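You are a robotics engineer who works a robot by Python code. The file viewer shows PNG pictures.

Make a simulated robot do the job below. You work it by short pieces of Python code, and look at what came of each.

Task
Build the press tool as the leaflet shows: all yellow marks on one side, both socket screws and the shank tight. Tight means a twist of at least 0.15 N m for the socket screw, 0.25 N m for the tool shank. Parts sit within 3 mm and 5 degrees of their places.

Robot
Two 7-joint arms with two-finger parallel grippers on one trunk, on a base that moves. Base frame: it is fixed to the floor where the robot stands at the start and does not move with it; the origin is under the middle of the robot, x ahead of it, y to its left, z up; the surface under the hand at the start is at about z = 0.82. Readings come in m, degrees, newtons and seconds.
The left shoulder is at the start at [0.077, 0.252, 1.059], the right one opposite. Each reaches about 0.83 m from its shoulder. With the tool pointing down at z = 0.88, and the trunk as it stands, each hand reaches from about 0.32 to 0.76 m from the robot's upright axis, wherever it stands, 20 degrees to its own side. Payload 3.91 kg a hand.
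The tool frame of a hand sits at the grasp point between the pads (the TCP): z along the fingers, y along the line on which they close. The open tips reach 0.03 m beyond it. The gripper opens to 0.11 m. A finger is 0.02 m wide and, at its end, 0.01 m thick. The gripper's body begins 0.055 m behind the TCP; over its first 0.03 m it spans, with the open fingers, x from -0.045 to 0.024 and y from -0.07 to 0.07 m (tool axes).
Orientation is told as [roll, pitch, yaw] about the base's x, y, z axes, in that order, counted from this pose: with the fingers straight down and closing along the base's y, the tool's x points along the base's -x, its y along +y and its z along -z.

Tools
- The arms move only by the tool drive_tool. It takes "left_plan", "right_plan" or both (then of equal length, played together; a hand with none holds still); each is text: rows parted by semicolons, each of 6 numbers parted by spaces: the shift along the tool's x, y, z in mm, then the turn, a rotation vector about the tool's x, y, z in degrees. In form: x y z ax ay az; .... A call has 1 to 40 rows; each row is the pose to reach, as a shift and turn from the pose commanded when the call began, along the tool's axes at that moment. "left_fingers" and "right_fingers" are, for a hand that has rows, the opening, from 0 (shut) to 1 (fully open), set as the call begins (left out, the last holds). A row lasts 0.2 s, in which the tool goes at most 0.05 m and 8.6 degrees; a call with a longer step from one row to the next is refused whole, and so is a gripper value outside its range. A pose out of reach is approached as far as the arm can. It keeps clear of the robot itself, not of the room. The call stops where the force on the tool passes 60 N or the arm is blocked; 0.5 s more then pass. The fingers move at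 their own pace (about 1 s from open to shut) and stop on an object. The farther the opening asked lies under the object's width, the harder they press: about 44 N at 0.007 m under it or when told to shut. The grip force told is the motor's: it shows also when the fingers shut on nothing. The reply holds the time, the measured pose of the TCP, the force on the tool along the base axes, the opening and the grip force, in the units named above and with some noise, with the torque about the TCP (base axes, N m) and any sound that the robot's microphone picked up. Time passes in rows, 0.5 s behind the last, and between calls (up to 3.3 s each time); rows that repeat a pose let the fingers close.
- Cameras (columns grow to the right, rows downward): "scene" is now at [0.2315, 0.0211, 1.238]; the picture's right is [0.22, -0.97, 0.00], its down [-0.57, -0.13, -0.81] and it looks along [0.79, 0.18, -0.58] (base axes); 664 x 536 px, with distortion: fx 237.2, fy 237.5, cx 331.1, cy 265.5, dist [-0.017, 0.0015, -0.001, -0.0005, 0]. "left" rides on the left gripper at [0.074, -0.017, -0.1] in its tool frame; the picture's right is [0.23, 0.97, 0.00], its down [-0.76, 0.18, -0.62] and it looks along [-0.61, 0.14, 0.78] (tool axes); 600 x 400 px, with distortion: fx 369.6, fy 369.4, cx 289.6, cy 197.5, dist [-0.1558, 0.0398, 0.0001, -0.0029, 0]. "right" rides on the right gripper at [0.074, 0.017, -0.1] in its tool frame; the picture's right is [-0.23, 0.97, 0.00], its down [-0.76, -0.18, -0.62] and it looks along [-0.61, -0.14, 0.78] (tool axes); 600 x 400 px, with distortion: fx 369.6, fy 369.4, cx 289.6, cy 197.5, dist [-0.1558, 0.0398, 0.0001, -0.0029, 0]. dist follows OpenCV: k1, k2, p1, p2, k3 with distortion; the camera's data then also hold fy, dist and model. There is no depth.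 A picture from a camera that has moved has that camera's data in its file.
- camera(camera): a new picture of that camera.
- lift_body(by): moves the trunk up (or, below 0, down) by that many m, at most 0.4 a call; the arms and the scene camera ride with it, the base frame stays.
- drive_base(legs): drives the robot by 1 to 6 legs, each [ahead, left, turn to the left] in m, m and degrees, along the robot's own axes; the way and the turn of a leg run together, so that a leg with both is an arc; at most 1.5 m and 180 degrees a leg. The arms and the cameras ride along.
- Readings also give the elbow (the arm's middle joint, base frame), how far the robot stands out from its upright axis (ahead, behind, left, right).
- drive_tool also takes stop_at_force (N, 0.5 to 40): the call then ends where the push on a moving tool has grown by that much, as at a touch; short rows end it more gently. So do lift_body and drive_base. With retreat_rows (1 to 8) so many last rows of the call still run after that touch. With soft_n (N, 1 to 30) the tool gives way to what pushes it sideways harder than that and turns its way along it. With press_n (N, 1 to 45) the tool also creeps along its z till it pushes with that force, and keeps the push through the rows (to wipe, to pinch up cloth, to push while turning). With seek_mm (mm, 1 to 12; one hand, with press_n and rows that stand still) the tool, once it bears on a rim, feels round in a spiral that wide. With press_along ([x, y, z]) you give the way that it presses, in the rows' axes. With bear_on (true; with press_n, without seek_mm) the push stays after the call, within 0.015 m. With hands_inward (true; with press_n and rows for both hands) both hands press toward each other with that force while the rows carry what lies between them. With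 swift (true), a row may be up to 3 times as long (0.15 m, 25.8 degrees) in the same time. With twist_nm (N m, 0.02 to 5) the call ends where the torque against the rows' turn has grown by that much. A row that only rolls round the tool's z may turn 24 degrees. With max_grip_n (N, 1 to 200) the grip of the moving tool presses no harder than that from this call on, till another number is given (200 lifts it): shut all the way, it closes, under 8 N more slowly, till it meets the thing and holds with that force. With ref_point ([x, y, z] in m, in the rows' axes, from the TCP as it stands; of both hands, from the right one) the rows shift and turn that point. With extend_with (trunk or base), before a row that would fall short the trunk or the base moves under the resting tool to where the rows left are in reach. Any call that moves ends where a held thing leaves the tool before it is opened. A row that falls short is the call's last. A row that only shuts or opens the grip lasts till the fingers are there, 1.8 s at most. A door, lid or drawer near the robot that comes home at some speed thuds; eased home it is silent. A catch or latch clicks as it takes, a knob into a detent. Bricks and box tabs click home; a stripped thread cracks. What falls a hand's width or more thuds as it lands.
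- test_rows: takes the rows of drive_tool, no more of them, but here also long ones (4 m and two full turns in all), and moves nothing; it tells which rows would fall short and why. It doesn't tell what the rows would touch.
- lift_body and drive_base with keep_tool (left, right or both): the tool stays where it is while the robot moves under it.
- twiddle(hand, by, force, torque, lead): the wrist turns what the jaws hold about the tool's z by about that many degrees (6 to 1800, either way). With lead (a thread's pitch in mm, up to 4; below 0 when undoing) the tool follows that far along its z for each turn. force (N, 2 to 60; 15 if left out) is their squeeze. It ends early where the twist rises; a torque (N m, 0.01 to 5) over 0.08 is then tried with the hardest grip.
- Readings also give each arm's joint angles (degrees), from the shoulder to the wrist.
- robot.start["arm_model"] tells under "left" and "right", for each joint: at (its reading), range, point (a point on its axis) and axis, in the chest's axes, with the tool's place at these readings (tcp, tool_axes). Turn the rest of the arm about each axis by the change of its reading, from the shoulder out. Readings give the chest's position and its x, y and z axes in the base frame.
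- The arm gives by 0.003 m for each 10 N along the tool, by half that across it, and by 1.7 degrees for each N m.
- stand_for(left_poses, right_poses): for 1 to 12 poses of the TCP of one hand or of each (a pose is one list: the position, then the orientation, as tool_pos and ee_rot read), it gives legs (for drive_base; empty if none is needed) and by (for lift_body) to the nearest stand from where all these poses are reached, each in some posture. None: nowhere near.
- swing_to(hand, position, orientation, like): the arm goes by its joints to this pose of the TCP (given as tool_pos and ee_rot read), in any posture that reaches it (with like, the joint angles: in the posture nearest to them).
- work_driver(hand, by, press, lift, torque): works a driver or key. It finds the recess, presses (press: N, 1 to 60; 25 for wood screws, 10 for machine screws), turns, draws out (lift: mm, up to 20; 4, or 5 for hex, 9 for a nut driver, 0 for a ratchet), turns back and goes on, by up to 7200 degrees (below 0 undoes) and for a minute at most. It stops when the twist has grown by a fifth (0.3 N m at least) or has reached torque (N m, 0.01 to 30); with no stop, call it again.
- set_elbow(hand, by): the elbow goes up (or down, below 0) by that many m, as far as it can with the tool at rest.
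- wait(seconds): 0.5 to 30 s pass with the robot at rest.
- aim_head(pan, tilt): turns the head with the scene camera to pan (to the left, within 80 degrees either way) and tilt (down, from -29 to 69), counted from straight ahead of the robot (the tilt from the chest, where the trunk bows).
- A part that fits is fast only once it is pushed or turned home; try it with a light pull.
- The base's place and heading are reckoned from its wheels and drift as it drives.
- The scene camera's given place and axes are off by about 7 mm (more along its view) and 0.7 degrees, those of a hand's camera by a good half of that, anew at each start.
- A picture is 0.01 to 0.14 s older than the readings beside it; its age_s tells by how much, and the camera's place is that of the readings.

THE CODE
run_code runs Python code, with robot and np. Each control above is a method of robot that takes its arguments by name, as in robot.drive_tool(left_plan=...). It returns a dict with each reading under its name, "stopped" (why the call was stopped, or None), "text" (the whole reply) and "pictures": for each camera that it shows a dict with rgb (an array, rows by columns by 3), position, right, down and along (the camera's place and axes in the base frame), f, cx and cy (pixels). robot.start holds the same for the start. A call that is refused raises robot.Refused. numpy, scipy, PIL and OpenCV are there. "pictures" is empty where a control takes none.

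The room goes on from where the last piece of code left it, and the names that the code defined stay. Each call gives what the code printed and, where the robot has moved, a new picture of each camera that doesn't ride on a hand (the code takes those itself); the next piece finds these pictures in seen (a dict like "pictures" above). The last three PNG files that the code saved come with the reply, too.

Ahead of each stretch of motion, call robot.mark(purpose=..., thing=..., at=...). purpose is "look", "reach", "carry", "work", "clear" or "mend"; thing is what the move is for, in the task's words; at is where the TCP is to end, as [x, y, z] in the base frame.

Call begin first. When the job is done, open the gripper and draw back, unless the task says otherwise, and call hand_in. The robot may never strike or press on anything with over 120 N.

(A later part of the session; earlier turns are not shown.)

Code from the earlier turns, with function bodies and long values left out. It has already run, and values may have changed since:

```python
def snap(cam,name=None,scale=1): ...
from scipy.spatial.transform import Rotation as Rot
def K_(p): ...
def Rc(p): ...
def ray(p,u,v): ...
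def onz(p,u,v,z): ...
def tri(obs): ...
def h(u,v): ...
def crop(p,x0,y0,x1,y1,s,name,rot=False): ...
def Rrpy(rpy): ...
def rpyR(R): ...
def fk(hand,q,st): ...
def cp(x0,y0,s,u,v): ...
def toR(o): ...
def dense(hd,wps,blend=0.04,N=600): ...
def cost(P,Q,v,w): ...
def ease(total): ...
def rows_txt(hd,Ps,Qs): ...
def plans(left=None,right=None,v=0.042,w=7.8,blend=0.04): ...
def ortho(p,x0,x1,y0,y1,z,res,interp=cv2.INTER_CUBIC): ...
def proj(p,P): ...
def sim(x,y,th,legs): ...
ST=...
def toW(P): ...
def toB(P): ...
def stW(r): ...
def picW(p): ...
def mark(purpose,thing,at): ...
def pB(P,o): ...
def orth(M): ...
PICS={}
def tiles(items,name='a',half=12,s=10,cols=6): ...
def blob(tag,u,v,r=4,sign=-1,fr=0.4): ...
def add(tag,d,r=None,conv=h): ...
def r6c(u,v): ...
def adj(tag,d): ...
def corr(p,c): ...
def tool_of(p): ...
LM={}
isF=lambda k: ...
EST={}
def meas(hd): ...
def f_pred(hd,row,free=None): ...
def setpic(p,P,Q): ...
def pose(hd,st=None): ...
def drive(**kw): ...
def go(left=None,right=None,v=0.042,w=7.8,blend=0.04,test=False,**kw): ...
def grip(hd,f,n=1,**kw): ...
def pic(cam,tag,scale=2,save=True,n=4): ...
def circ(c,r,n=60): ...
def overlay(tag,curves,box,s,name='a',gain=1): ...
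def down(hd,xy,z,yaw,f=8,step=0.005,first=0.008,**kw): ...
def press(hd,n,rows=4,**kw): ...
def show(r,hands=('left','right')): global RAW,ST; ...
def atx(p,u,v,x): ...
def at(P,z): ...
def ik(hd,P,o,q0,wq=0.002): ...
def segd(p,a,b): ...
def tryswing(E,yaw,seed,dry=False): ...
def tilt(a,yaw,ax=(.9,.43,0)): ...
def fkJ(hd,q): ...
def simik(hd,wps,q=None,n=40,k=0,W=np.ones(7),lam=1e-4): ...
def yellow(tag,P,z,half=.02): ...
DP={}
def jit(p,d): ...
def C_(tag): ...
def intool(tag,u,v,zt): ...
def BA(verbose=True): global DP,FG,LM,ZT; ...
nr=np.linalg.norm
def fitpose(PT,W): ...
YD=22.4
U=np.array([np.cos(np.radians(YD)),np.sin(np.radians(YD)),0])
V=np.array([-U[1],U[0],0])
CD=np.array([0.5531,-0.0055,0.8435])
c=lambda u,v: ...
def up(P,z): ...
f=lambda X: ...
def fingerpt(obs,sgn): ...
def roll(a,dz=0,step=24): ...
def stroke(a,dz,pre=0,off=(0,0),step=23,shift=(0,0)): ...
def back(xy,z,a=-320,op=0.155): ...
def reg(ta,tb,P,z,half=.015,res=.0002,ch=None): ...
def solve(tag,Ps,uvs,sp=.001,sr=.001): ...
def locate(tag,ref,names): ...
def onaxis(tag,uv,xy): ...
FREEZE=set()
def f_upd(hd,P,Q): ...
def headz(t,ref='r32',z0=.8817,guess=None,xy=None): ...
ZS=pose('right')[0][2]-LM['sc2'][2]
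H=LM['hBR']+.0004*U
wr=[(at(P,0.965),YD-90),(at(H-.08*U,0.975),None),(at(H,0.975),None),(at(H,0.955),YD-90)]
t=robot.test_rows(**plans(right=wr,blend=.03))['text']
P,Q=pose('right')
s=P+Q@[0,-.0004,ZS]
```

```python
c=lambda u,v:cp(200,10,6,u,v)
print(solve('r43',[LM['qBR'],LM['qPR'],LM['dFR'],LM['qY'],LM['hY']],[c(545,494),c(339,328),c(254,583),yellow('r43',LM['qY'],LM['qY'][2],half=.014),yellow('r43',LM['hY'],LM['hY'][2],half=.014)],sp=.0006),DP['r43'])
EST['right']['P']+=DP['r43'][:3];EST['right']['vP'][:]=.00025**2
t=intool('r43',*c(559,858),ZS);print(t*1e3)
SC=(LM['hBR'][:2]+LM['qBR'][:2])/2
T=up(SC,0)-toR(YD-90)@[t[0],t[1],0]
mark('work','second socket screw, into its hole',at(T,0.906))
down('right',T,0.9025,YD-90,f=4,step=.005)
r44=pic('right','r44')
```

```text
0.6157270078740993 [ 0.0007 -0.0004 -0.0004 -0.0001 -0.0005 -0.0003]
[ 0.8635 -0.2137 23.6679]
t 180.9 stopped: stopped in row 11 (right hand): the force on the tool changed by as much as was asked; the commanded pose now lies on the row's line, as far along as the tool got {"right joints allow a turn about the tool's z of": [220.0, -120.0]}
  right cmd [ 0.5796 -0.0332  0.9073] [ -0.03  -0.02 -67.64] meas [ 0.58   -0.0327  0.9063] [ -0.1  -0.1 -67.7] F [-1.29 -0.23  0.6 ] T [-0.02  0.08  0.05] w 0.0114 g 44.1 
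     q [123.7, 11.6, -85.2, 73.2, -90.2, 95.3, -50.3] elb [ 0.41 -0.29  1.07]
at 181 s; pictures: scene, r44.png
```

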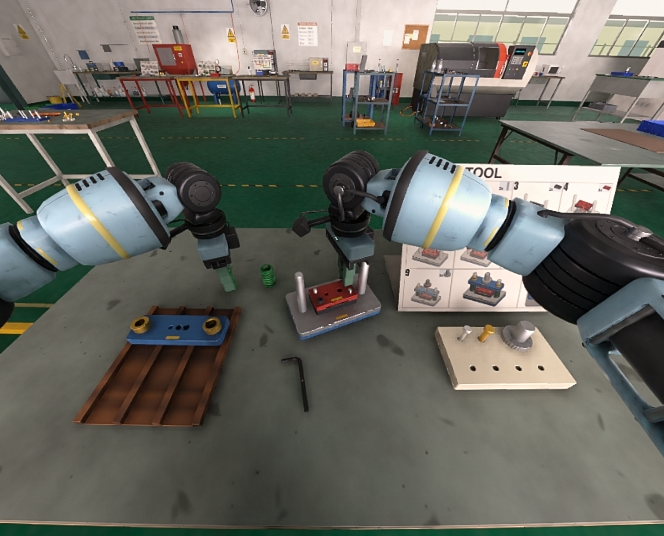

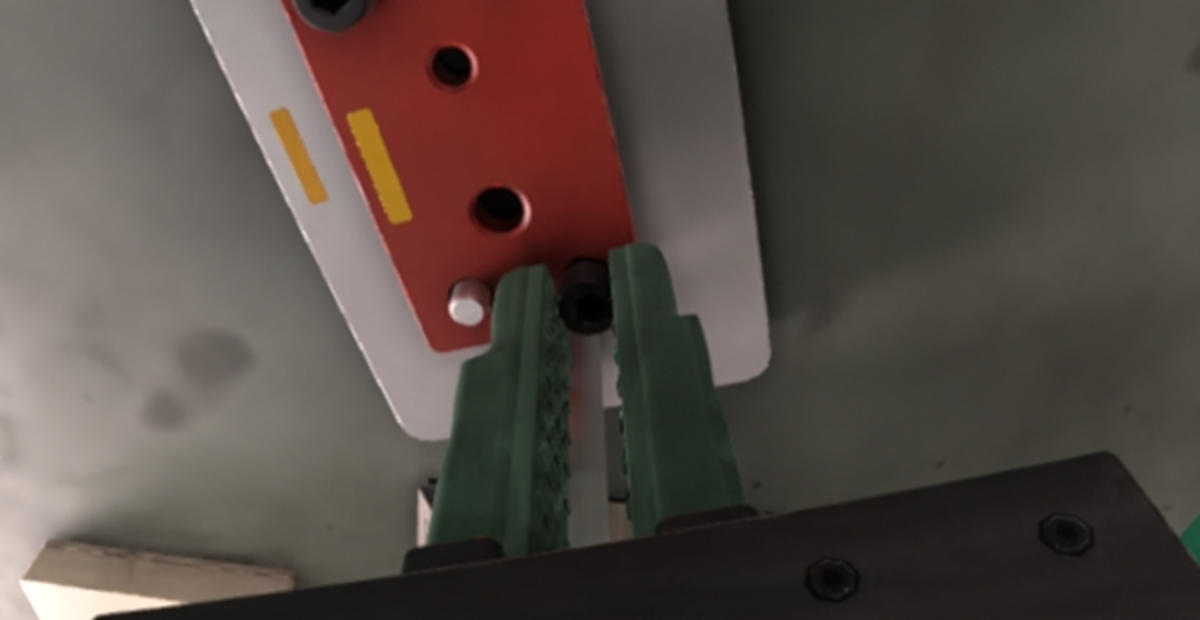

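```python
FREEZE.add('right')
mark('work','second socket screw, turn in',at(SC,0.9))
pl_=stroke(210,0.7,pre=1.8,off=(.6,0),step=21);assert robot.test_rows(right_plan=pl_)['text'].startswith('every')
drive(right_plan=pl_,twist_nm=0.15);assert not ST['stopped']
back(SC,0.9052,op=0.148)
r45=pic('right','r45')
def loc2(t):
    uv=[proj(C_(t),LM[k]+reg('r32',t,LM[k],LM[k][2],half=.007)[0])[0] for k in ('qPR',)]+[yellow(t,LM[k],LM[k][2],half=.014) for k in ('qY','hY')]
    e=solve(t,[LM[k] for k in ('qPR','qY','hY')],uv);P=tool_of(jit(PICS[t],DP[t]))[0];print('  true',P,round(e,2),'head',headz(t,xy=SC));return P
P=loc2('r45')
```

```text
t 183.5 stopped: None {"right joints allow a turn about the tool's z of": [10.0, -330.0]}
  right cmd [ 0.5795 -0.032   0.9048] [ 0.01  0.03 82.36] meas [ 0.5805 -0.0314  0.9052] [ 0.   0.1 82.6] F [-2.33 -2.86  2.8 ] T [-0.06  0.02  0.01] w 0.0113 g 44.4 
     q [123.6, 11.5, -84.7, 73.2, -90.6, 95.6, 159.5] elb [ 0.41 -0.29  1.06]
t 184.7 stopped: None {"right joints allow a turn about the tool's z of": [10.0, -330.0]}
  right cmd [ 0.5793 -0.0318  0.9052] [ 0.01  0.03 82.36] meas [ 0.5811 -0.0298  0.9043] [-0.   0.  82.6] F [ 0.31 -0.29 -0.2 ] T [-0.02  0.01  0.02] w 0.0164 g 0.1 
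     q [123.5, 11.4, -84.7, 73.0, -90.7, 95.5, 159.5] elb [ 0.41 -0.29  1.06]
t 187.9 stopped: None {"right joints allow a turn about the tool's z of": [330.0, -10.0]}
  right cmd [ 0.5793 -0.0318  0.9052] [-0.01  0.04 42.36] meas [ 0.5808 -0.0307  0.9044] [ 0.2  0.1 42.5] F [ 0.5  -0.09  0.1 ] T [-0.03  0.03  0.01] w 0.0164 g 0.0 
     q [123.2, 11.4, -84.1, 73.0, -90.9, 95.8, -160.5] elb [ 0.41 -0.29  1.06]
  true [ 0.5781 -0.0326  0.9101] 20.39 head (np.float64(0.5789764374165619), np.float64(0.8760999999999998))
at 188 s; pictures: scene, r45.png
```

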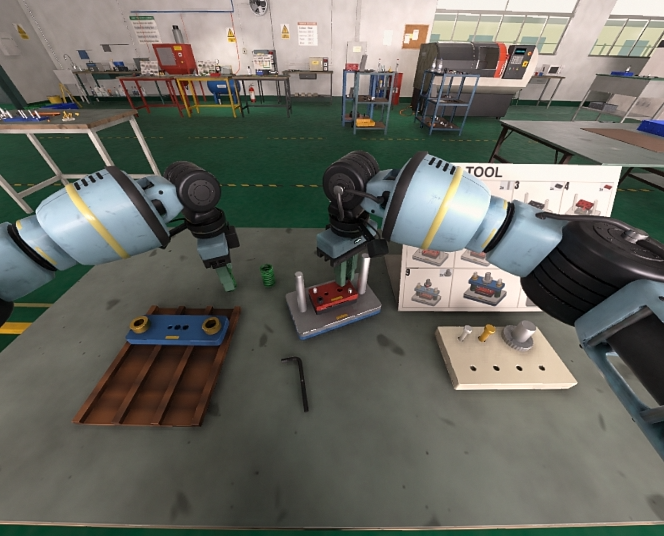

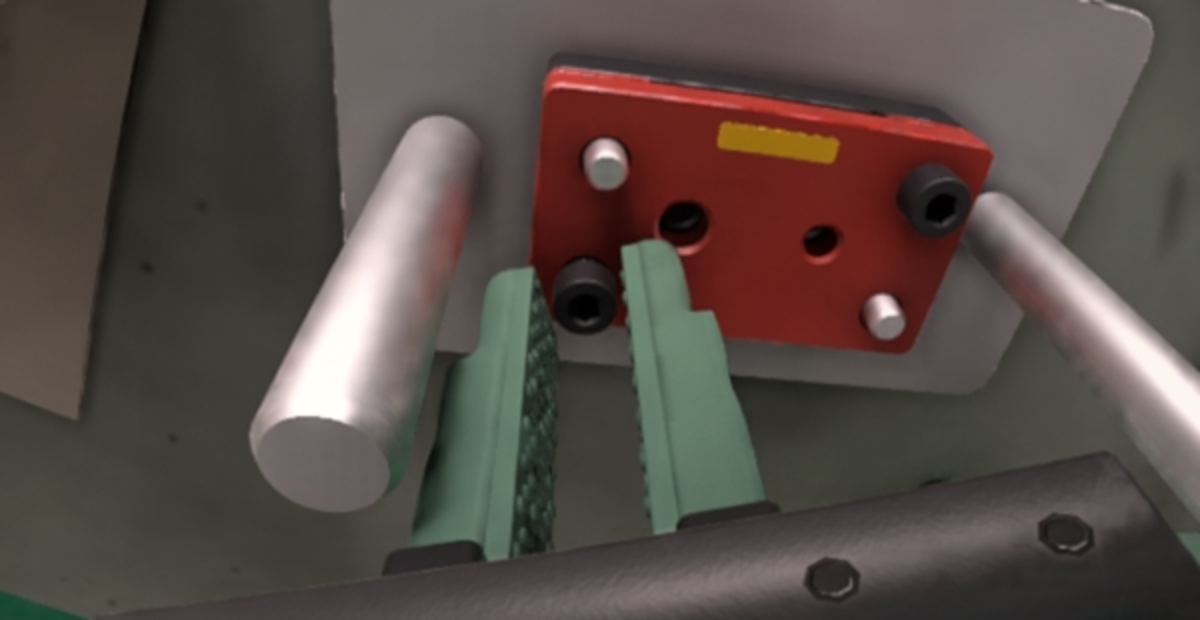

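```python
DP.pop('r45')
e=solve('r45',[LM[k] for k in ('qPL','qY','dFR','qPR')],[h(821,243),yellow('r45',LM['qY'],LM['qY'][2],half=.014),h(605,173),h(683,226)]);P=tool_of(jit(r45,DP['r45']))[0]
print(e,P,SC,onaxis('r45',h(585,306),SC),headz('r45',xy=SC))
print('pR',onz(C_('r45'),*h(322,464),.9454),nr(onz(C_('r45'),*h(250,440),.942)-onz(C_('r45'),*h(410,455),.942)))
```

```text
0.849893330634643 [ 0.5797 -0.0304  0.9048] [ 0.5793 -0.0318] [ 0.5791 -0.0314  0.8816] (np.float64(0.5546895051058509), np.float64(0.8744))
pR [ 0.5793 -0.0679  0.9454] 0.019865855801914818
at 188 s; pictures: none, as the robot has not moved
```

```python
EST['right']['P']=P.copy();SC=np.array([.5792,-.0316]);LM['sB']=np.array([.5791,-.0314,.8816])
def regrip(z):
    P,Q=pose('right');d=Q.T@(up(SC,z)-P)*1e3
    drive(right_plan='%.2f %.2f %.2f 0 0 0'%tuple(d),right_fingers=0)
    if ST['right_finger_force']<35: grip('right',0)
done=False
for i,z in enumerate((0.9045,0.9035,0.9025,0.9017)):
    regrip(z)
    drive(right_plan=stroke(320,1.0,pre=(1.0 if i==0 else 0),step=22.5),twist_nm=0.2)
    if ST['stopped']: done=True;break
    back(SC,z-.001,op=0.148)
    t='r46_%d'%i;pic('right',t,save=(i==3));e=locate(t,'r45',['qPL','qY','dFR']);P=tool_of(jit(PICS[t],DP[t]))[0];hz=headz(t,'r45',.8816,xy=LM['sB']);print('  TRUE',P,round(e,2),hz)
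    if ST['stopped'] or np.abs(ST['right_force']).max()>3 or e>1.5 or hz[1]>.8816-.0005*(i+1): break
    EST['right']['P']=P.copy()
```

```text
t 188.6 stopped: None {"right joints allow a turn about the tool's z of": [330.0, -10.0]}
  right cmd [ 0.5792 -0.0316  0.9045] [-0.01  0.04 42.36] meas [ 0.5808 -0.0306  0.9048] [-0.1 -0.3 42.5] F [ 0.66  1.62 -0.1 ] T [0.01 0.   0.03] w 0.0116 g 44.0 
     q [123.2, 11.8, -84.2, 73.8, -91.3, 95.5, -160.1] elb [ 0.41 -0.29  1.06]
t 192.2 stopped: None {"right joints allow a turn about the tool's z of": [10.0, -330.0]}
  right cmd [ 0.5792 -0.0316  0.9025] [ 0.01  0.03 82.36] meas [ 0.5798 -0.0315  0.9026] [-0.1 -0.2 82.1] F [-0.33  1.19  2.5 ] T [-0.03  0.08  0.02] w 0.0115 g 43.8 
     q [123.6, 11.7, -84.9, 73.6, -90.5, 95.1, 160.1] elb [ 0.41 -0.29  1.06]
t 192.8 stopped: None {"right joints allow a turn about the tool's z of": [10.0, -330.0]}
  right cmd [ 0.5792 -0.0316  0.9035] [ 0.01  0.03 82.36] meas [ 0.5807 -0.0323  0.9028] [ 0.  -0.2 82. ] F [ 0.3  -0.09  0.  ] T [-0.01 -0.   -0.01] w 0.0165 g 0.0 
     q [123.6, 11.8, -84.9, 73.4, -90.5, 95.1, 160.0] elb [ 0.41 -0.29  1.06]
t 196.1 stopped: None {"right joints allow a turn about the tool's z of": [330.0, -10.0]}
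  right cmd [ 0.5792 -0.0316  0.9035] [-0.01  0.04 42.36] meas [ 0.5799 -0.0316  0.9029] [ 0.2 -0.1 42.5] F [0.2 0.1 0.5] T [-0.02 -0.01  0.02] w 0.0165 g 0.0 
     q [123.2, 11.8, -84.3, 73.7, -91.1, 95.6, -160.2] elb [ 0.41 -0.29  1.06]
  TRUE [ 0.5793 -0.0317  0.9036] 0.09 (np.float64(0.9694469027425912), np.float64(0.8804999999999993))
t 196.6 stopped: None {"right joints allow a turn about the tool's z of": [330.0, -10.0]}
  right cmd [ 0.5792 -0.0316  0.9035] [-0.01  0.04 42.36] meas [ 0.5797 -0.0314  0.9029] [ 0.2 -0.1 42.5] F [-0.71  0.38 -0.1 ] T [-0.02 -0.   -0.02] w 0.0119 g 44.7 
     q [123.2, 11.8, -84.3, 73.7, -91.0, 95.6, -160.2] elb [ 0.41 -0.29  1.06]
t 200.0 stopped: None {"right joints allow a turn about the tool's z of": [10.0, -330.0]}
  right cmd [ 0.5792 -0.0316  0.9025] [ 0.01  0.03 82.36] meas [ 0.58   -0.0313  0.9015] [ 0.1  0.1 82.5] F [-0.12  0.9   1.2 ] T [ 0.03 -0.02  0.03] w 0.0119 g 44.1 
     q [122.6, 11.6, -83.7, 73.5, -91.6, 96.0, 159.7] elb [ 0.41 -0.29  1.06]
t 201.0 stopped: None {'right_mean force': array([ 0.63, -0.01, -0.09]), "right joints allow a turn about the tool's z of": [10.0, -330.0]}
  right cmd [ 0.5792 -0.0316  0.9025] [ 0.01  0.03 82.36] meas [ 0.5805 -0.0315  0.9016] [ 0.1  0.1 82.5] F [ 0.9  -0.08  0.5 ] T [-0.02 -0.03  0.01] w 0.0159 g 0.0 
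     q [122.7, 11.6, -83.8, 73.4, -91.6, 96.0, 159.6] elb [ 0.41 -0.29  1.06]
t 204.2 stopped: None {"right joints allow a turn about the tool's z of": [330.0, -10.0]}
  right cmd [ 0.5792 -0.0316  0.9025] [-0.01  0.04 42.36] meas [ 0.5804 -0.0306  0.9017] [ 0.2 -0.2 42.4] F [ 0.01 -0.3  -0.1 ] T [-0.03 -0.01 -0.02] w 0.0159 g 0.0 
     q [122.9, 11.7, -84.2, 73.6, -91.2, 95.5, -160.3] elb [ 0.41 -0.29  1.06]
  TRUE [ 0.5793 -0.0311  0.9024] 0.13 (np.float64(0.9602019961732182), np.float64(0.8796999999999994))
t 204.8 stopped: None {"right joints allow a turn about the tool's z of": [330.0, -10.0]}
  right cmd [ 0.5792 -0.0316  0.9025] [-0.01  0.04 42.36] meas [ 0.5805 -0.0308  0.9017] [ 0.2 -0.2 42.4] F [0.75 2.02 0.1 ] T [ 0.03 -0.02 -0.01] w 0.0113 g 44.5 
     q [122.9, 11.8, -84.2, 73.7, -91.3, 95.5, -160.2] elb [ 0.41 -0.29  1.06]
t 208.2 stopped: None {"right joints allow a turn about the tool's z of": [10.0, -330.0]}
  right cmd [ 0.5792 -0.0316  0.9015] [ 0.01  0.03 82.36] meas [ 0.5803 -0.0317  0.9005] [ 0.1 -0.1 82.3] F [-0.23  1.29 -0.2 ] T [ 0.   -0.01  0.05] w 0.0113 g 44.5 
     q [122.9, 11.7, -84.4, 73.6, -91.1, 95.4, 159.8] elb [ 0.41 -0.29  1.06]
t 208.9 stopped: None {'right_mean force': array([ 0.49,  0.44, -0.18]), "right joints allow a turn about the tool's z of": [10.0, -330.0]}
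  right cmd [ 0.5792 -0.0316  0.9015] [ 0.01  0.03 82.36] meas [ 0.5804 -0.0324  0.9008] [ 0.1 -0.1 82.4] F [-0.92  0.68  0.2 ] T [ 0.01 -0.01  0.01] w 0.0162 g 0.2 
     q [122.9, 11.9, -84.4, 73.7, -91.1, 95.4, 159.8] elb [ 0.41 -0.29  1.06]
t 212.1 stopped: None {"right joints allow a turn about the tool's z of": [330.0, -10.0]}
  right cmd [ 0.5792 -0.0316  0.9015] [-0.01  0.04 42.36] meas [ 0.5797 -0.0314  0.9   ] [ 0.1 -0.3 42.4] F [-0.1 -0.2 -0.9] T [-0.03  0.03  0.02] w 0.0162 g 0.0 
     q [122.9, 12.0, -84.4, 74.0, -91.3, 95.2, -160.0] elb [ 0.41 -0.29  1.06]
  TRUE [ 0.5793 -0.0316  0.9008] 0.37 (np.float64(0.9183449768942844), np.float64(0.8785999999999995))
t 213.1 stopped: None {"right joints allow a turn about the tool's z of": [330.0, -10.0]}
  right cmd [ 0.5786 -0.0323  0.9017] [-0.01  0.04 42.36] meas [ 0.5796 -0.0317  0.9003] [-0.   0.1 42.3] F [-3.72  0.81 -2.1 ] T [-0.05  0.01 -0.02] w 0.0115 g 43.7 
     q [123.0, 11.8, -84.5, 73.8, -91.3, 95.5, -160.0] elb [ 0.41 -0.29  1.06]
t 216.5 stopped: None {"right joints allow a turn about the tool's z of": [10.0, -330.0]}
  right cmd [ 0.5786 -0.0323  0.9007] [ 0.01  0.03 82.36] meas [ 0.5797 -0.0325  0.8994] [-0.3  0.3 82.3] F [-1.92  0.65  0.1 ] T [0.03 0.04 0.  ] w 0.0115 g 43.8 
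     q [122.4, 11.7, -83.7, 73.9, -92.1, 96.0, 160.0] elb [ 0.41 -0.29  1.06]
t 217.7 stopped: None {"right joints allow a turn about the tool's z of": [10.0, -330.0]}
  right cmd [ 0.5792 -0.0316  0.9007] [ 0.01  0.03 82.36] meas [ 0.5796 -0.0308  0.9003] [-0.   0.2 82.4] F [-0.39 -0.41  0.  ] T [ 0.05 -0.03  0.  ] w 0.0166 g 0.0 
     q [122.5, 11.5, -83.7, 73.6, -92.0, 96.1, 159.9] elb [ 0.41 -0.28  1.06]
t 221.0 stopped: None {"right joints allow a turn about the tool's z of": [330.0, -10.0]}
  right cmd [ 0.5792 -0.0316  0.9007] [-0.01  0.04 42.36] meas [ 0.5806 -0.0313  0.9012] [ 0.2 -0.1 42.8] F [-0.18 -0.8   0.1 ] T [ 0.01  0.01 -0.01] w 0.0166 g 0.1 
     q [122.9, 11.7, -84.6, 73.6, -91.1, 95.1, -160.6] elb [ 0.41 -0.29  1.06]
  TRUE [ 0.5795 -0.0311  0.9012] 0.23 (np.float64(0.9382150920543383), np.float64(0.8772999999999996))
at 221 s; pictures: scene, r46_3.png
```

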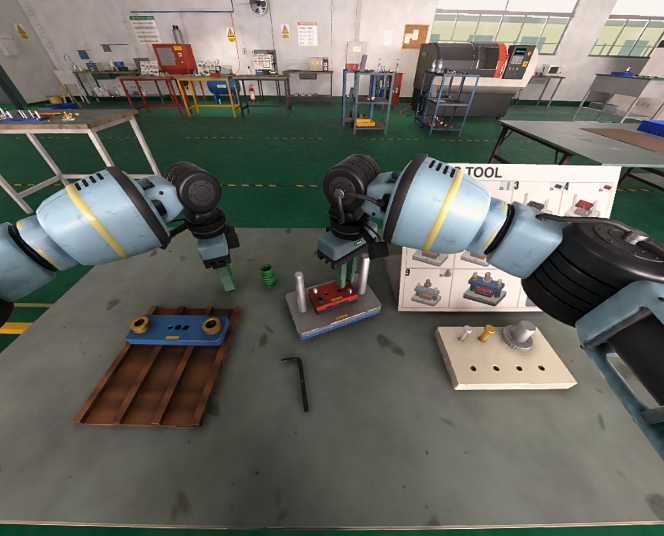

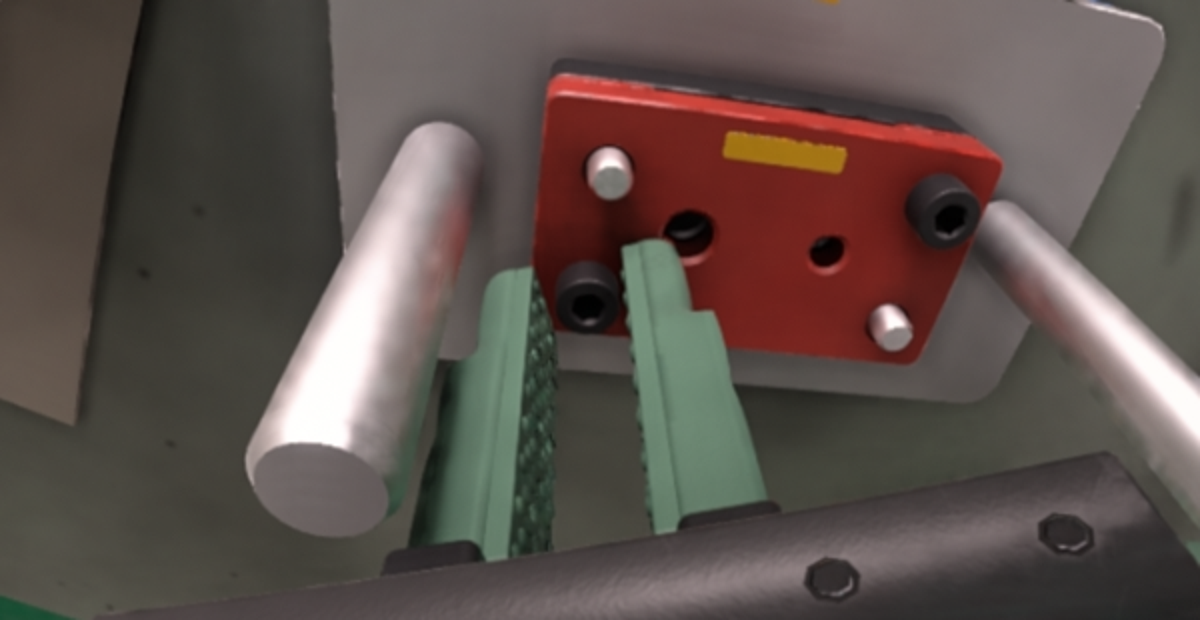

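```python
SC=np.array([.5793,-.0313]);regrip(0.9007)
drive(right_plan=stroke(320,0.6,pre=0.0,step=16),twist_nm=0.2)
if ST['stopped']:
    drive(right_plan='; '.join('0 0 0 0 0 %.1f'%a for a in (2,4,6,8,10)),twist_nm=0.45)
r47=pic('right','r47')
```

```text
t 221.5 stopped: None {"right joints allow a turn about the tool's z of": [330.0, -10.0]}
  right cmd [ 0.5801 -0.0304  0.9007] [-0.01  0.04 42.36] meas [ 0.5803 -0.0305  0.9014] [ 0.2 -0.2 42.4] F [1.08 0.93 3.  ] T [0.07 0.02 0.02] w 0.0118 g 44.2 
     q [122.9, 11.8, -84.6, 73.7, -91.1, 95.1, -160.2] elb [ 0.41 -0.29  1.06]
t 225.1 stopped: stopped in row 14 (right hand): the torque grew by the amount asked; the commanded pose is now the measured one {"right joints allow a turn about the tool's z of": [150.0, -190.0]}
  right cmd [ 0.5801 -0.0304  0.9001] [   0.      0.   -141.68] meas [ 0.5799 -0.0315  0.9001] [   0.1    0.1 -141.7] F [-1.02  0.78  0.1 ] T [-0.01 -0.02 -0.08] w 0.0113 g 43.9 
     q [122.6, 11.6, -84.1, 73.6, -91.7, 95.7, 23.9] elb [ 0.41 -0.29  1.06]
t 226.7 stopped: None {"right joints allow a turn about the tool's z of": [140.0, -200.0]}
  right cmd [ 0.5801 -0.0304  0.9001] [   0.      0.   -151.68] meas [ 0.5797 -0.0312  0.9006] [   0.2   -0.  -150.9] F [ 0.31 -0.59  0.2 ] T [-0.04  0.01  0.23] w 0.0114 g 44.3 
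     q [122.6, 11.6, -84.0, 73.7, -91.8, 95.8, 33.2] elb [ 0.41 -0.29  1.06]
at 227 s; pictures: scene, r47.png
```

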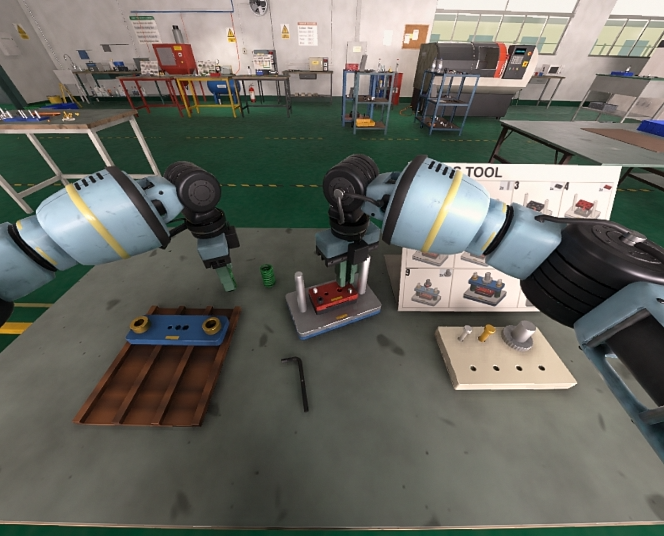

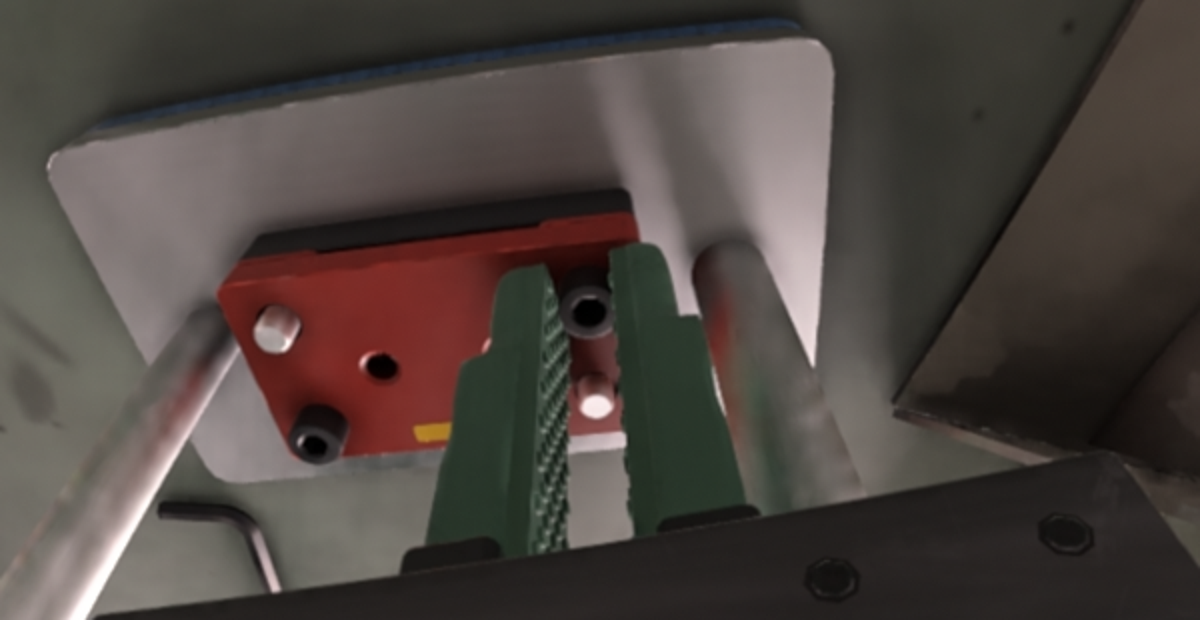

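```python
EST['right']['P']=np.array([.5793,-.0313,.9005])
P,Q=pose('right');mark('clear','second socket screw (the left hand grips the spring)',at(P,0.94))
z3='; '.join(['0 0 0 0 0 0']*3)
drive(right_plan=z3,right_fingers=0.155,left_plan=z3,left_fingers=0.215)
assert ST['right_grip_width']>0.015 and 0.026<ST['left_grip_width']<0.032 and ST['left_finger_force']>15
l48=pic('left','l48',save=False)
FREEZE.clear();EST['right']['vP'][:]=.0006**2;EST['right']['vQ'][:]=.25**2
PR=np.array([0.5791,-0.0683,0.9454]);PL=np.array([0.5271,0.0568,0.9454])
s=LM['ps']+.0004*U;Pl,_=pose('left')
wr=[(at(P,0.94),Q),(at(P-.075*U,0.95),None),(at(s,0.955),YD-90),(at(s,0.935),YD-90)]
wl=[(at(Pl,0.96),YD-90),(at(CD+.05*U+.10*V,1.03),None),(at(PR,1.025),YD-90)]
pl_=plans(left=wl,right=wr,blend=.03)
t=robot.test_rows(**pl_)['text'];print(t)
A=np.array([[float(x) for x in r.split()] for r in pl_['left_plan'].split(';')])[:,:3]@pose('left')[1].T/1e3+Pl
B=np.array([[float(x) for x in r.split()] for r in pl_['right_plan'].split(';')])[:,:3]@Q.T/1e3+P
print(np.c_[A,B,nr((A-B)[:,:2],axis=1)].round(3));print(simik('left',wl)[-1].round(0))
```

```text
t 227.9 stopped: None {'left_mean force': array([0.19, 0.07, 0.11]), 'right_mean force': array([ 0.07,  0.17, -0.05]), "left joints allow a turn about the tool's z of": [140.0, -200.0], "right joints allow a turn about the tool's z of": [140.0, -200.0]}
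  left cmd [0.6092 0.2347 0.8766] [  0.09  -0.04 -67.65] meas [0.6092 0.2345 0.8775] [  0.    0.1 -67.6] F [-0.2  0.1  0.4] T [0.01 0.   0.  ] w 0.0283 g 25.9 
     q [120.2, 35.2, -84.1, 78.6, 87.1, -94.0, -24.7] elb [0.36 0.42 1.05]
  right cmd [ 0.5793 -0.0313  0.9005] [   0.      0.   -151.68] meas [ 0.5795 -0.0309  0.9001] [   0.1    0.1 -151.5] F [0.  0.  0.9] T [ 0.   -0.01 -0.04] w 0.0166 g 0.1 
     q [122.6, 11.6, -84.0, 73.7, -91.8, 95.8, 33.8] elb [ 0.41 -0.29  1.06]
left hand would fall short: row 14 (row 14: the arm would meet the robot's body; short by 0.005 m and 0.0 degrees; no clear posture reaches the last pose from here; it does with the base 0.1 m ahead and 0.0 to the left and the trunk moved by -0.15; with extend_with the robot looks for a place from which the rows are in reach)
[[ 0.609  0.235  0.89   0.579 -0.031  0.917  0.268]
 [ 0.609  0.235  0.917  0.568 -0.036  0.939  0.274]
 [ 0.608  0.231  0.95   0.549 -0.044  0.944  0.282]
 [ 0.6    0.211  0.973  0.527 -0.054  0.948  0.274]
 [ 0.59   0.183  0.988  0.511 -0.069  0.95   0.264]
 [ 0.58   0.155  1.003  0.502 -0.09   0.951  0.258]
 [ 0.569  0.128  1.018  0.496 -0.114  0.951  0.253]
 [ 0.564  0.096  1.028  0.489 -0.137  0.952  0.245]
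 [ 0.566  0.063  1.029  0.483 -0.161  0.953  0.239]
 [ 0.569  0.03   1.028  0.477 -0.185  0.953  0.234]
 [ 0.572 -0.003  1.027  0.471 -0.209  0.954  0.23 ]
 [ 0.576 -0.035  1.026  0.464 -0.233  0.955  0.227]
 [ 0.578 -0.057  1.025  0.461 -0.245  0.948  0.221]
 [ 0.579 -0.068  1.025  0.461 -0.246  0.935  0.214]]
[ 136.  -11.  -81.   43.   95. -104.  -12.]
at 228 s; pictures: scene
```

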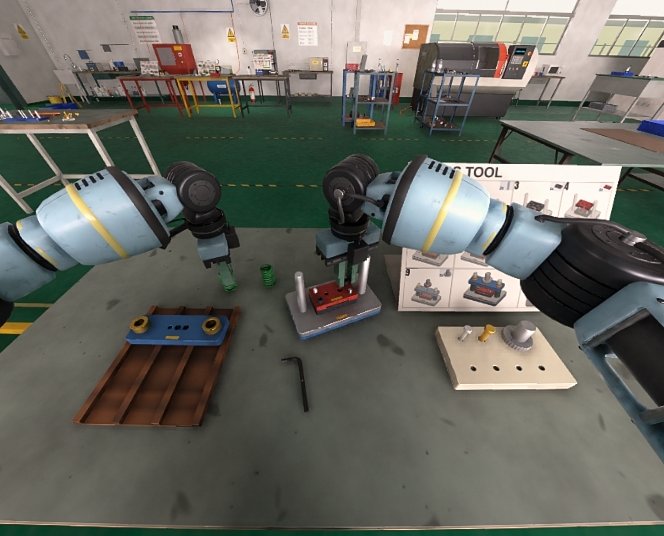

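```python
def lean(a,yaw=YD-90): return toR(yaw)@Rot.from_euler('y',a,degrees=True).as_matrix()
print(lean(-12)[:,2],V)
for o,n in ((toR(-30),'yaw-30'),(toR(-100),'yaw-100'),(lean(-8),'lean8'),(lean(-12),'lean12')):
    wl=[(at(Pl,0.96),YD-90),(at(CD+.05*U+.10*V,1.025),None),(at(PR,1.02),o),(at(PR,0.9),o)]
    wr2=wr+[(at(s,0.934),YD-90)]
    a=plans(left=wl,blend=.01)['left_plan'];b=plans(right=wr,blend=.03)['right_plan'].split(';');b=b+[b[-1]]*(len(a.split(';'))-len(b))
    print(n,robot.test_rows(left_plan=a,right_plan=';'.join(b))['text'][:150],simik('left',wl)[-1].round(0))
```

```text
[ 0.0792 -0.1922 -0.9781] [-0.3811  0.9245  0.    ]
yaw-30 every row is in reach [125.  -7. -87.  54.  90. -93.  31.]
yaw-100 every row is in reach [124.  -7. -86.  54.  89. -94. -39.]
lean8 every row is in reach [123.  -1. -84.  64.  88. -87.  -3.]
lean12 every row is in reach [122.   2. -83.  68.  87. -84.  -2.]
at 228 s; pictures: scene
```

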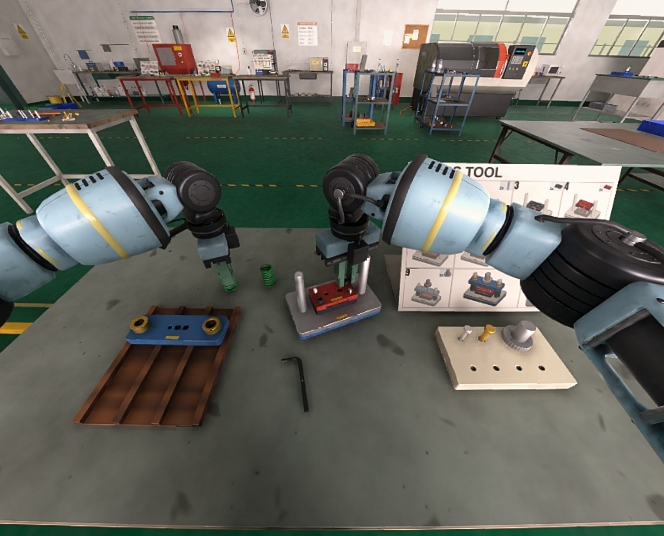

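```python
wl=[(at(Pl,0.95),YD-90),(at(PL+.07*V+.03*U,1.025),None),(at(PL,1.02),YD-90)]
t=robot.test_rows(**plans(left=wl,right=wr,blend=.03))['text'];assert t.startswith('every'),t
mark('carry','first spring, onto the left pillar',at(PL,0.9))
go(left=wl,right=wr,blend=.03)
l49=pic('left','l49');r49=pic('right','r49');s49=pic('scene','s49',save=False)
P,Q=pose('left');t=intool('l49',*h(601,335),.8777-.8615);print(t*1e3)
overlay('l49',[circ(up(PL,.8435),.008),circ(LM['qPR'],.0062),circ(LM['qPL'],.0047),circ(LM['hY'],.0005),circ(LM['qY'],.0005),circ(P+Q@t,.016),circ(P+Q@t,.0105)],(180,0,380,220),5,gain=1.5)
```

```text
t 231.9 stopped: None {"left joints allow a turn about the tool's z of": [170.0, -190.0], "right joints allow a turn about the tool's z of": [220.0, -120.0]}
  left cmd [0.5273 0.0567 1.0207] [  0.01   0.   -67.6 ] meas [0.5282 0.0567 1.0222] [  0.1   0.  -67.6] F [-0.4   0.19  0.2 ] T [-0.02  0.01 -0.01] w 0.0283 g 25.5 
     q [138.1, 17.4, -84.9, 84.1, 103.8, -100.9, 0.8] elb [0.39 0.32 1.14]
  right cmd [ 0.4625 -0.2471  0.9356] [  0.24   0.12 -67.15] meas [ 0.4636 -0.2485  0.9356] [  0.3   0.1 -67.1] F [-0.22  0.79  0.  ] T [-0.02 -0.02 -0.01] w 0.0166 g 0.2 
     q [123.4, 54.1, -78.7, 116.1, -84.3, 100.2, -50.1] elb [ 0.3  -0.5   1.07]
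[-0.9977  1.5671 16.2   ]
at 232 s; pictures: scene, l49.png, r49.png, a.png
```

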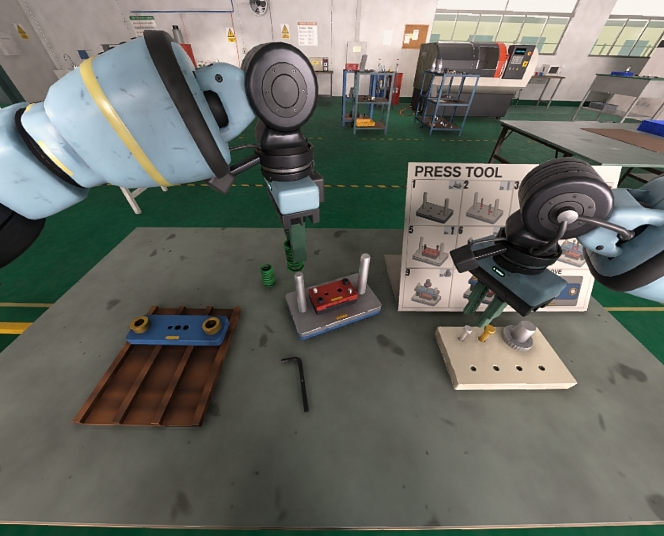

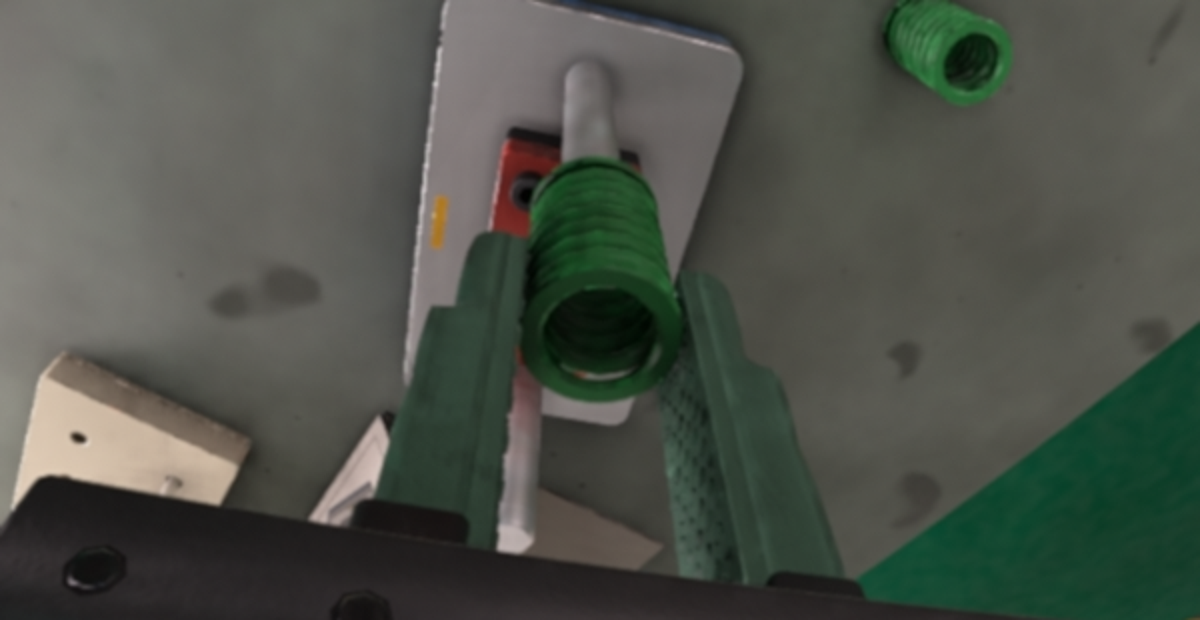

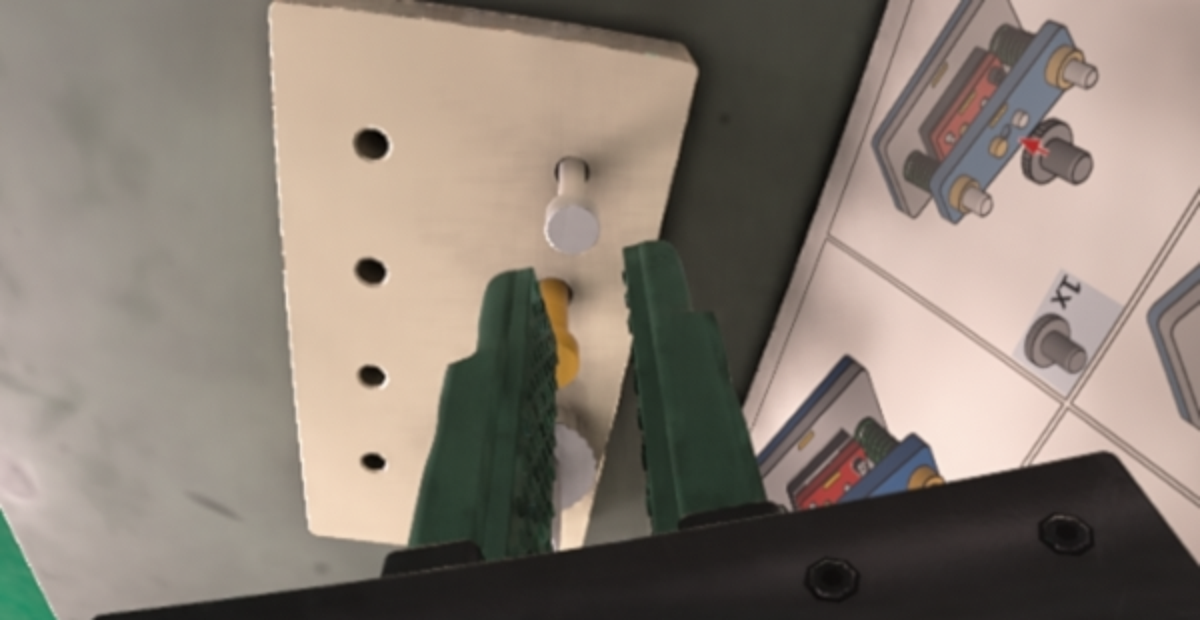

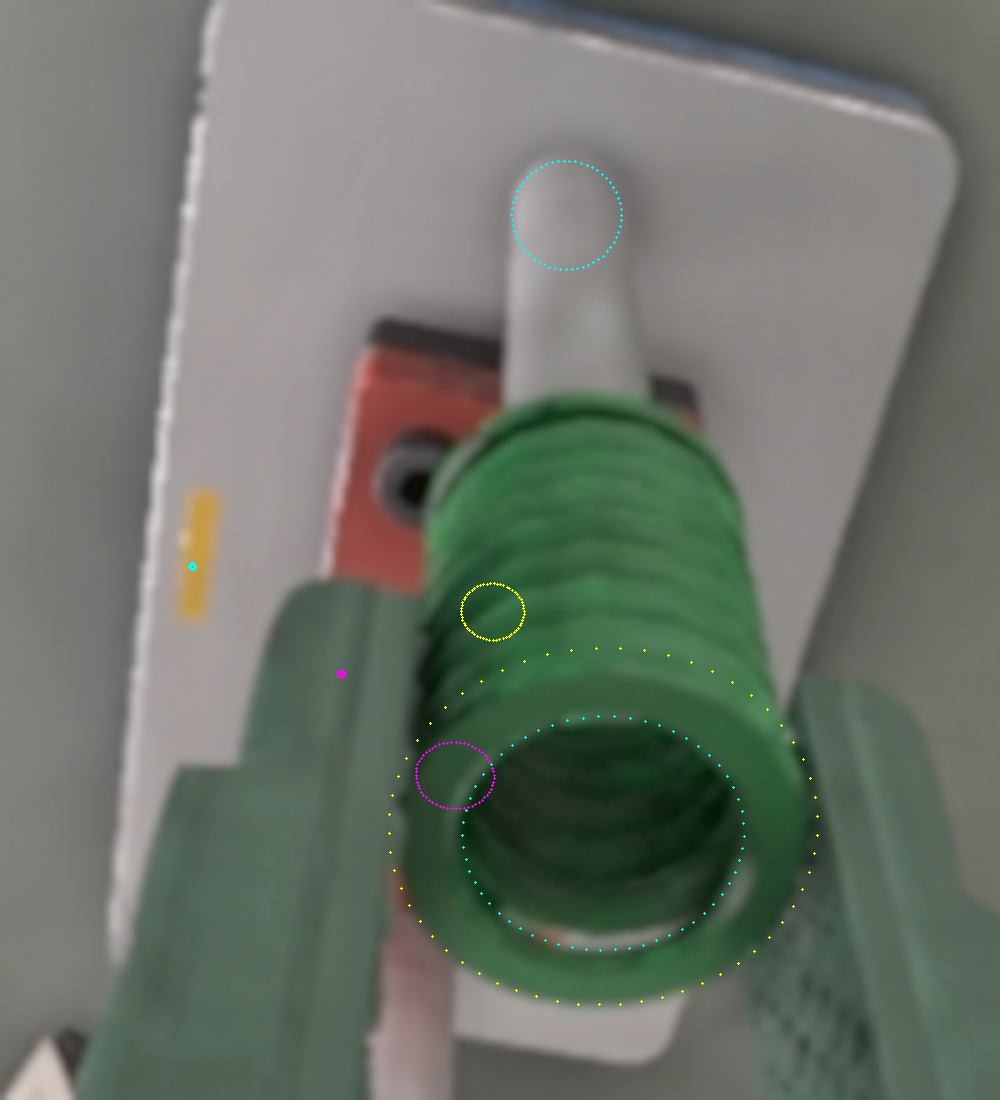

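```python
def circfit(X):
    X=np.array(X)[:,:2];A=np.c_[2*X,np.ones(len(X))];s=np.linalg.lstsq(A,(X**2).sum(1),rcond=None)[0];return s[:2],np.sqrt(s[2]+s[:2]@s[:2])
c=lambda u,v:cp(180,0,5,u,v)
outer=[(402,830),(810,845),(600,1003),(610,677),(452,945),(755,945)];inner=[(455,835),(752,850),(600,952),(603,722)]
for z in (.012,.014,.016):
    print(z,[circfit([intool('l49',*c(*p),z)*1e3 for p in L]) for L in (outer,inner)])
print('bottom',[intool('l49',*c(*p),.0565)*1e3 for p in ((585,393),(424,530),(741,510))])
print(solve('l49',[LM['hY'],LM['k3'],LM['w1'],up(PL,.8435)],[yellow('l49',LM['hY'],LM['hY'][2],half=.016),blob('l49',*h(181,274),r=3),blob('l49',*h(80,438),r=5),c(566,213)]),DP['l49'])
print('spring2',tri([(C_('l49'),*h(971,63)),(C_('s6'),*cp(250,245,9,148,208)),(C_('l10'),*h(1122,533))]))
f=lambda X:(proj(C_('s49'),X)-[270,225]+.5)*10-.5
overlay('s49',[circ(PL,.006,20),circ(P+Q@[0,0,.0565],.015,30)],(270,225,340,315),10)
```

```text
0.012 [(array([0.8453, 1.2237]), np.float64(14.436007322907432)), (array([1.4224, 0.9493]), np.float64(10.367180192308636))]
0.014 [(array([-0.4702,  1.5995]), np.float64(14.697642244079532)), (array([0.1174, 1.3201]), np.float64(10.555072613787772))]
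0.016 [(array([-1.7856,  1.9752]), np.float64(14.959277165251613)), (array([-1.1876,  1.6908]), np.float64(10.7429650352669))]
bottom [array([17.6623, -3.6279, 56.5   ]), array([  1.8595, -14.804 ,  56.5   ]), array([10.2125, 12.5596, 56.5   ])]
0.6137308074462879 [-0.0001 -0.0002  0.0025 -0.0002  0.0001  0.0012]
spring2 (array([0.6243, 0.1484, 0.8683]), [array([0.4, 0.7]), array([-0.1,  0.5]), array([0.6, 0.6])])
at 232 s; pictures: a.png
```

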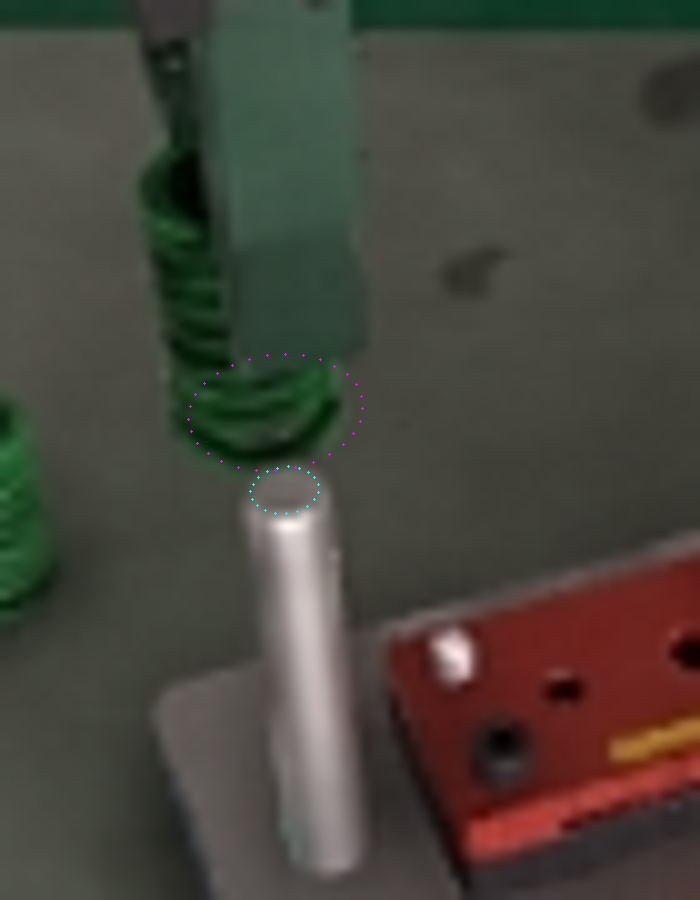

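```python
EST['left']['P']+=np.array([-.0001,-.0002,.0015]);T=PL-toR(YD-90)@[.003,.0005,0]
mark('work','first spring, down the left pillar',at(T,0.9))
r=down('left',T,0.985,YD-90,f=4,step=.008)
if not r['stopped'] and np.abs(r['left_force']).max()<3:
    go(left=[(at(T,0.9005),YD-90)],v=.02)
l50=pic('left','l50');s50=pic('scene','s50',save=False);crop(s50,250,225,390,345,7,'b')
```

```text
t 233.9 stopped: None {"left joints allow a turn about the tool's z of": [170.0, -190.0]}
  left cmd [0.5279 0.0538 0.9851] [  0.01  -0.   -67.6 ] meas [0.528  0.0536 0.9848] [  0.1  -0.  -67.6] F [ 0.19  0.6  -0.4 ] T [-0.03 -0.04  0.03] w 0.0283 g 25.3 
     q [135.2, 18.0, -87.4, 86.7, 101.6, -97.1, 1.8] elb [0.39 0.33 1.13]
t 235.5 stopped: None {"left joints allow a turn about the tool's z of": [170.0, -170.0]}
  left cmd [0.5278 0.0538 0.9005] [  0.01  -0.02 -67.6 ] meas [0.5277 0.0531 0.9009] [  0.1  -0.1 -67.6] F [1.   0.12 0.3 ] T [ 0.    0.   -0.01] w 0.0283 g 25.2 
     q [128.0, 19.2, -91.8, 90.5, 95.1, -89.9, 3.3] elb [0.4  0.34 1.09]
at 236 s; pictures: scene, l50.png, b.png
```

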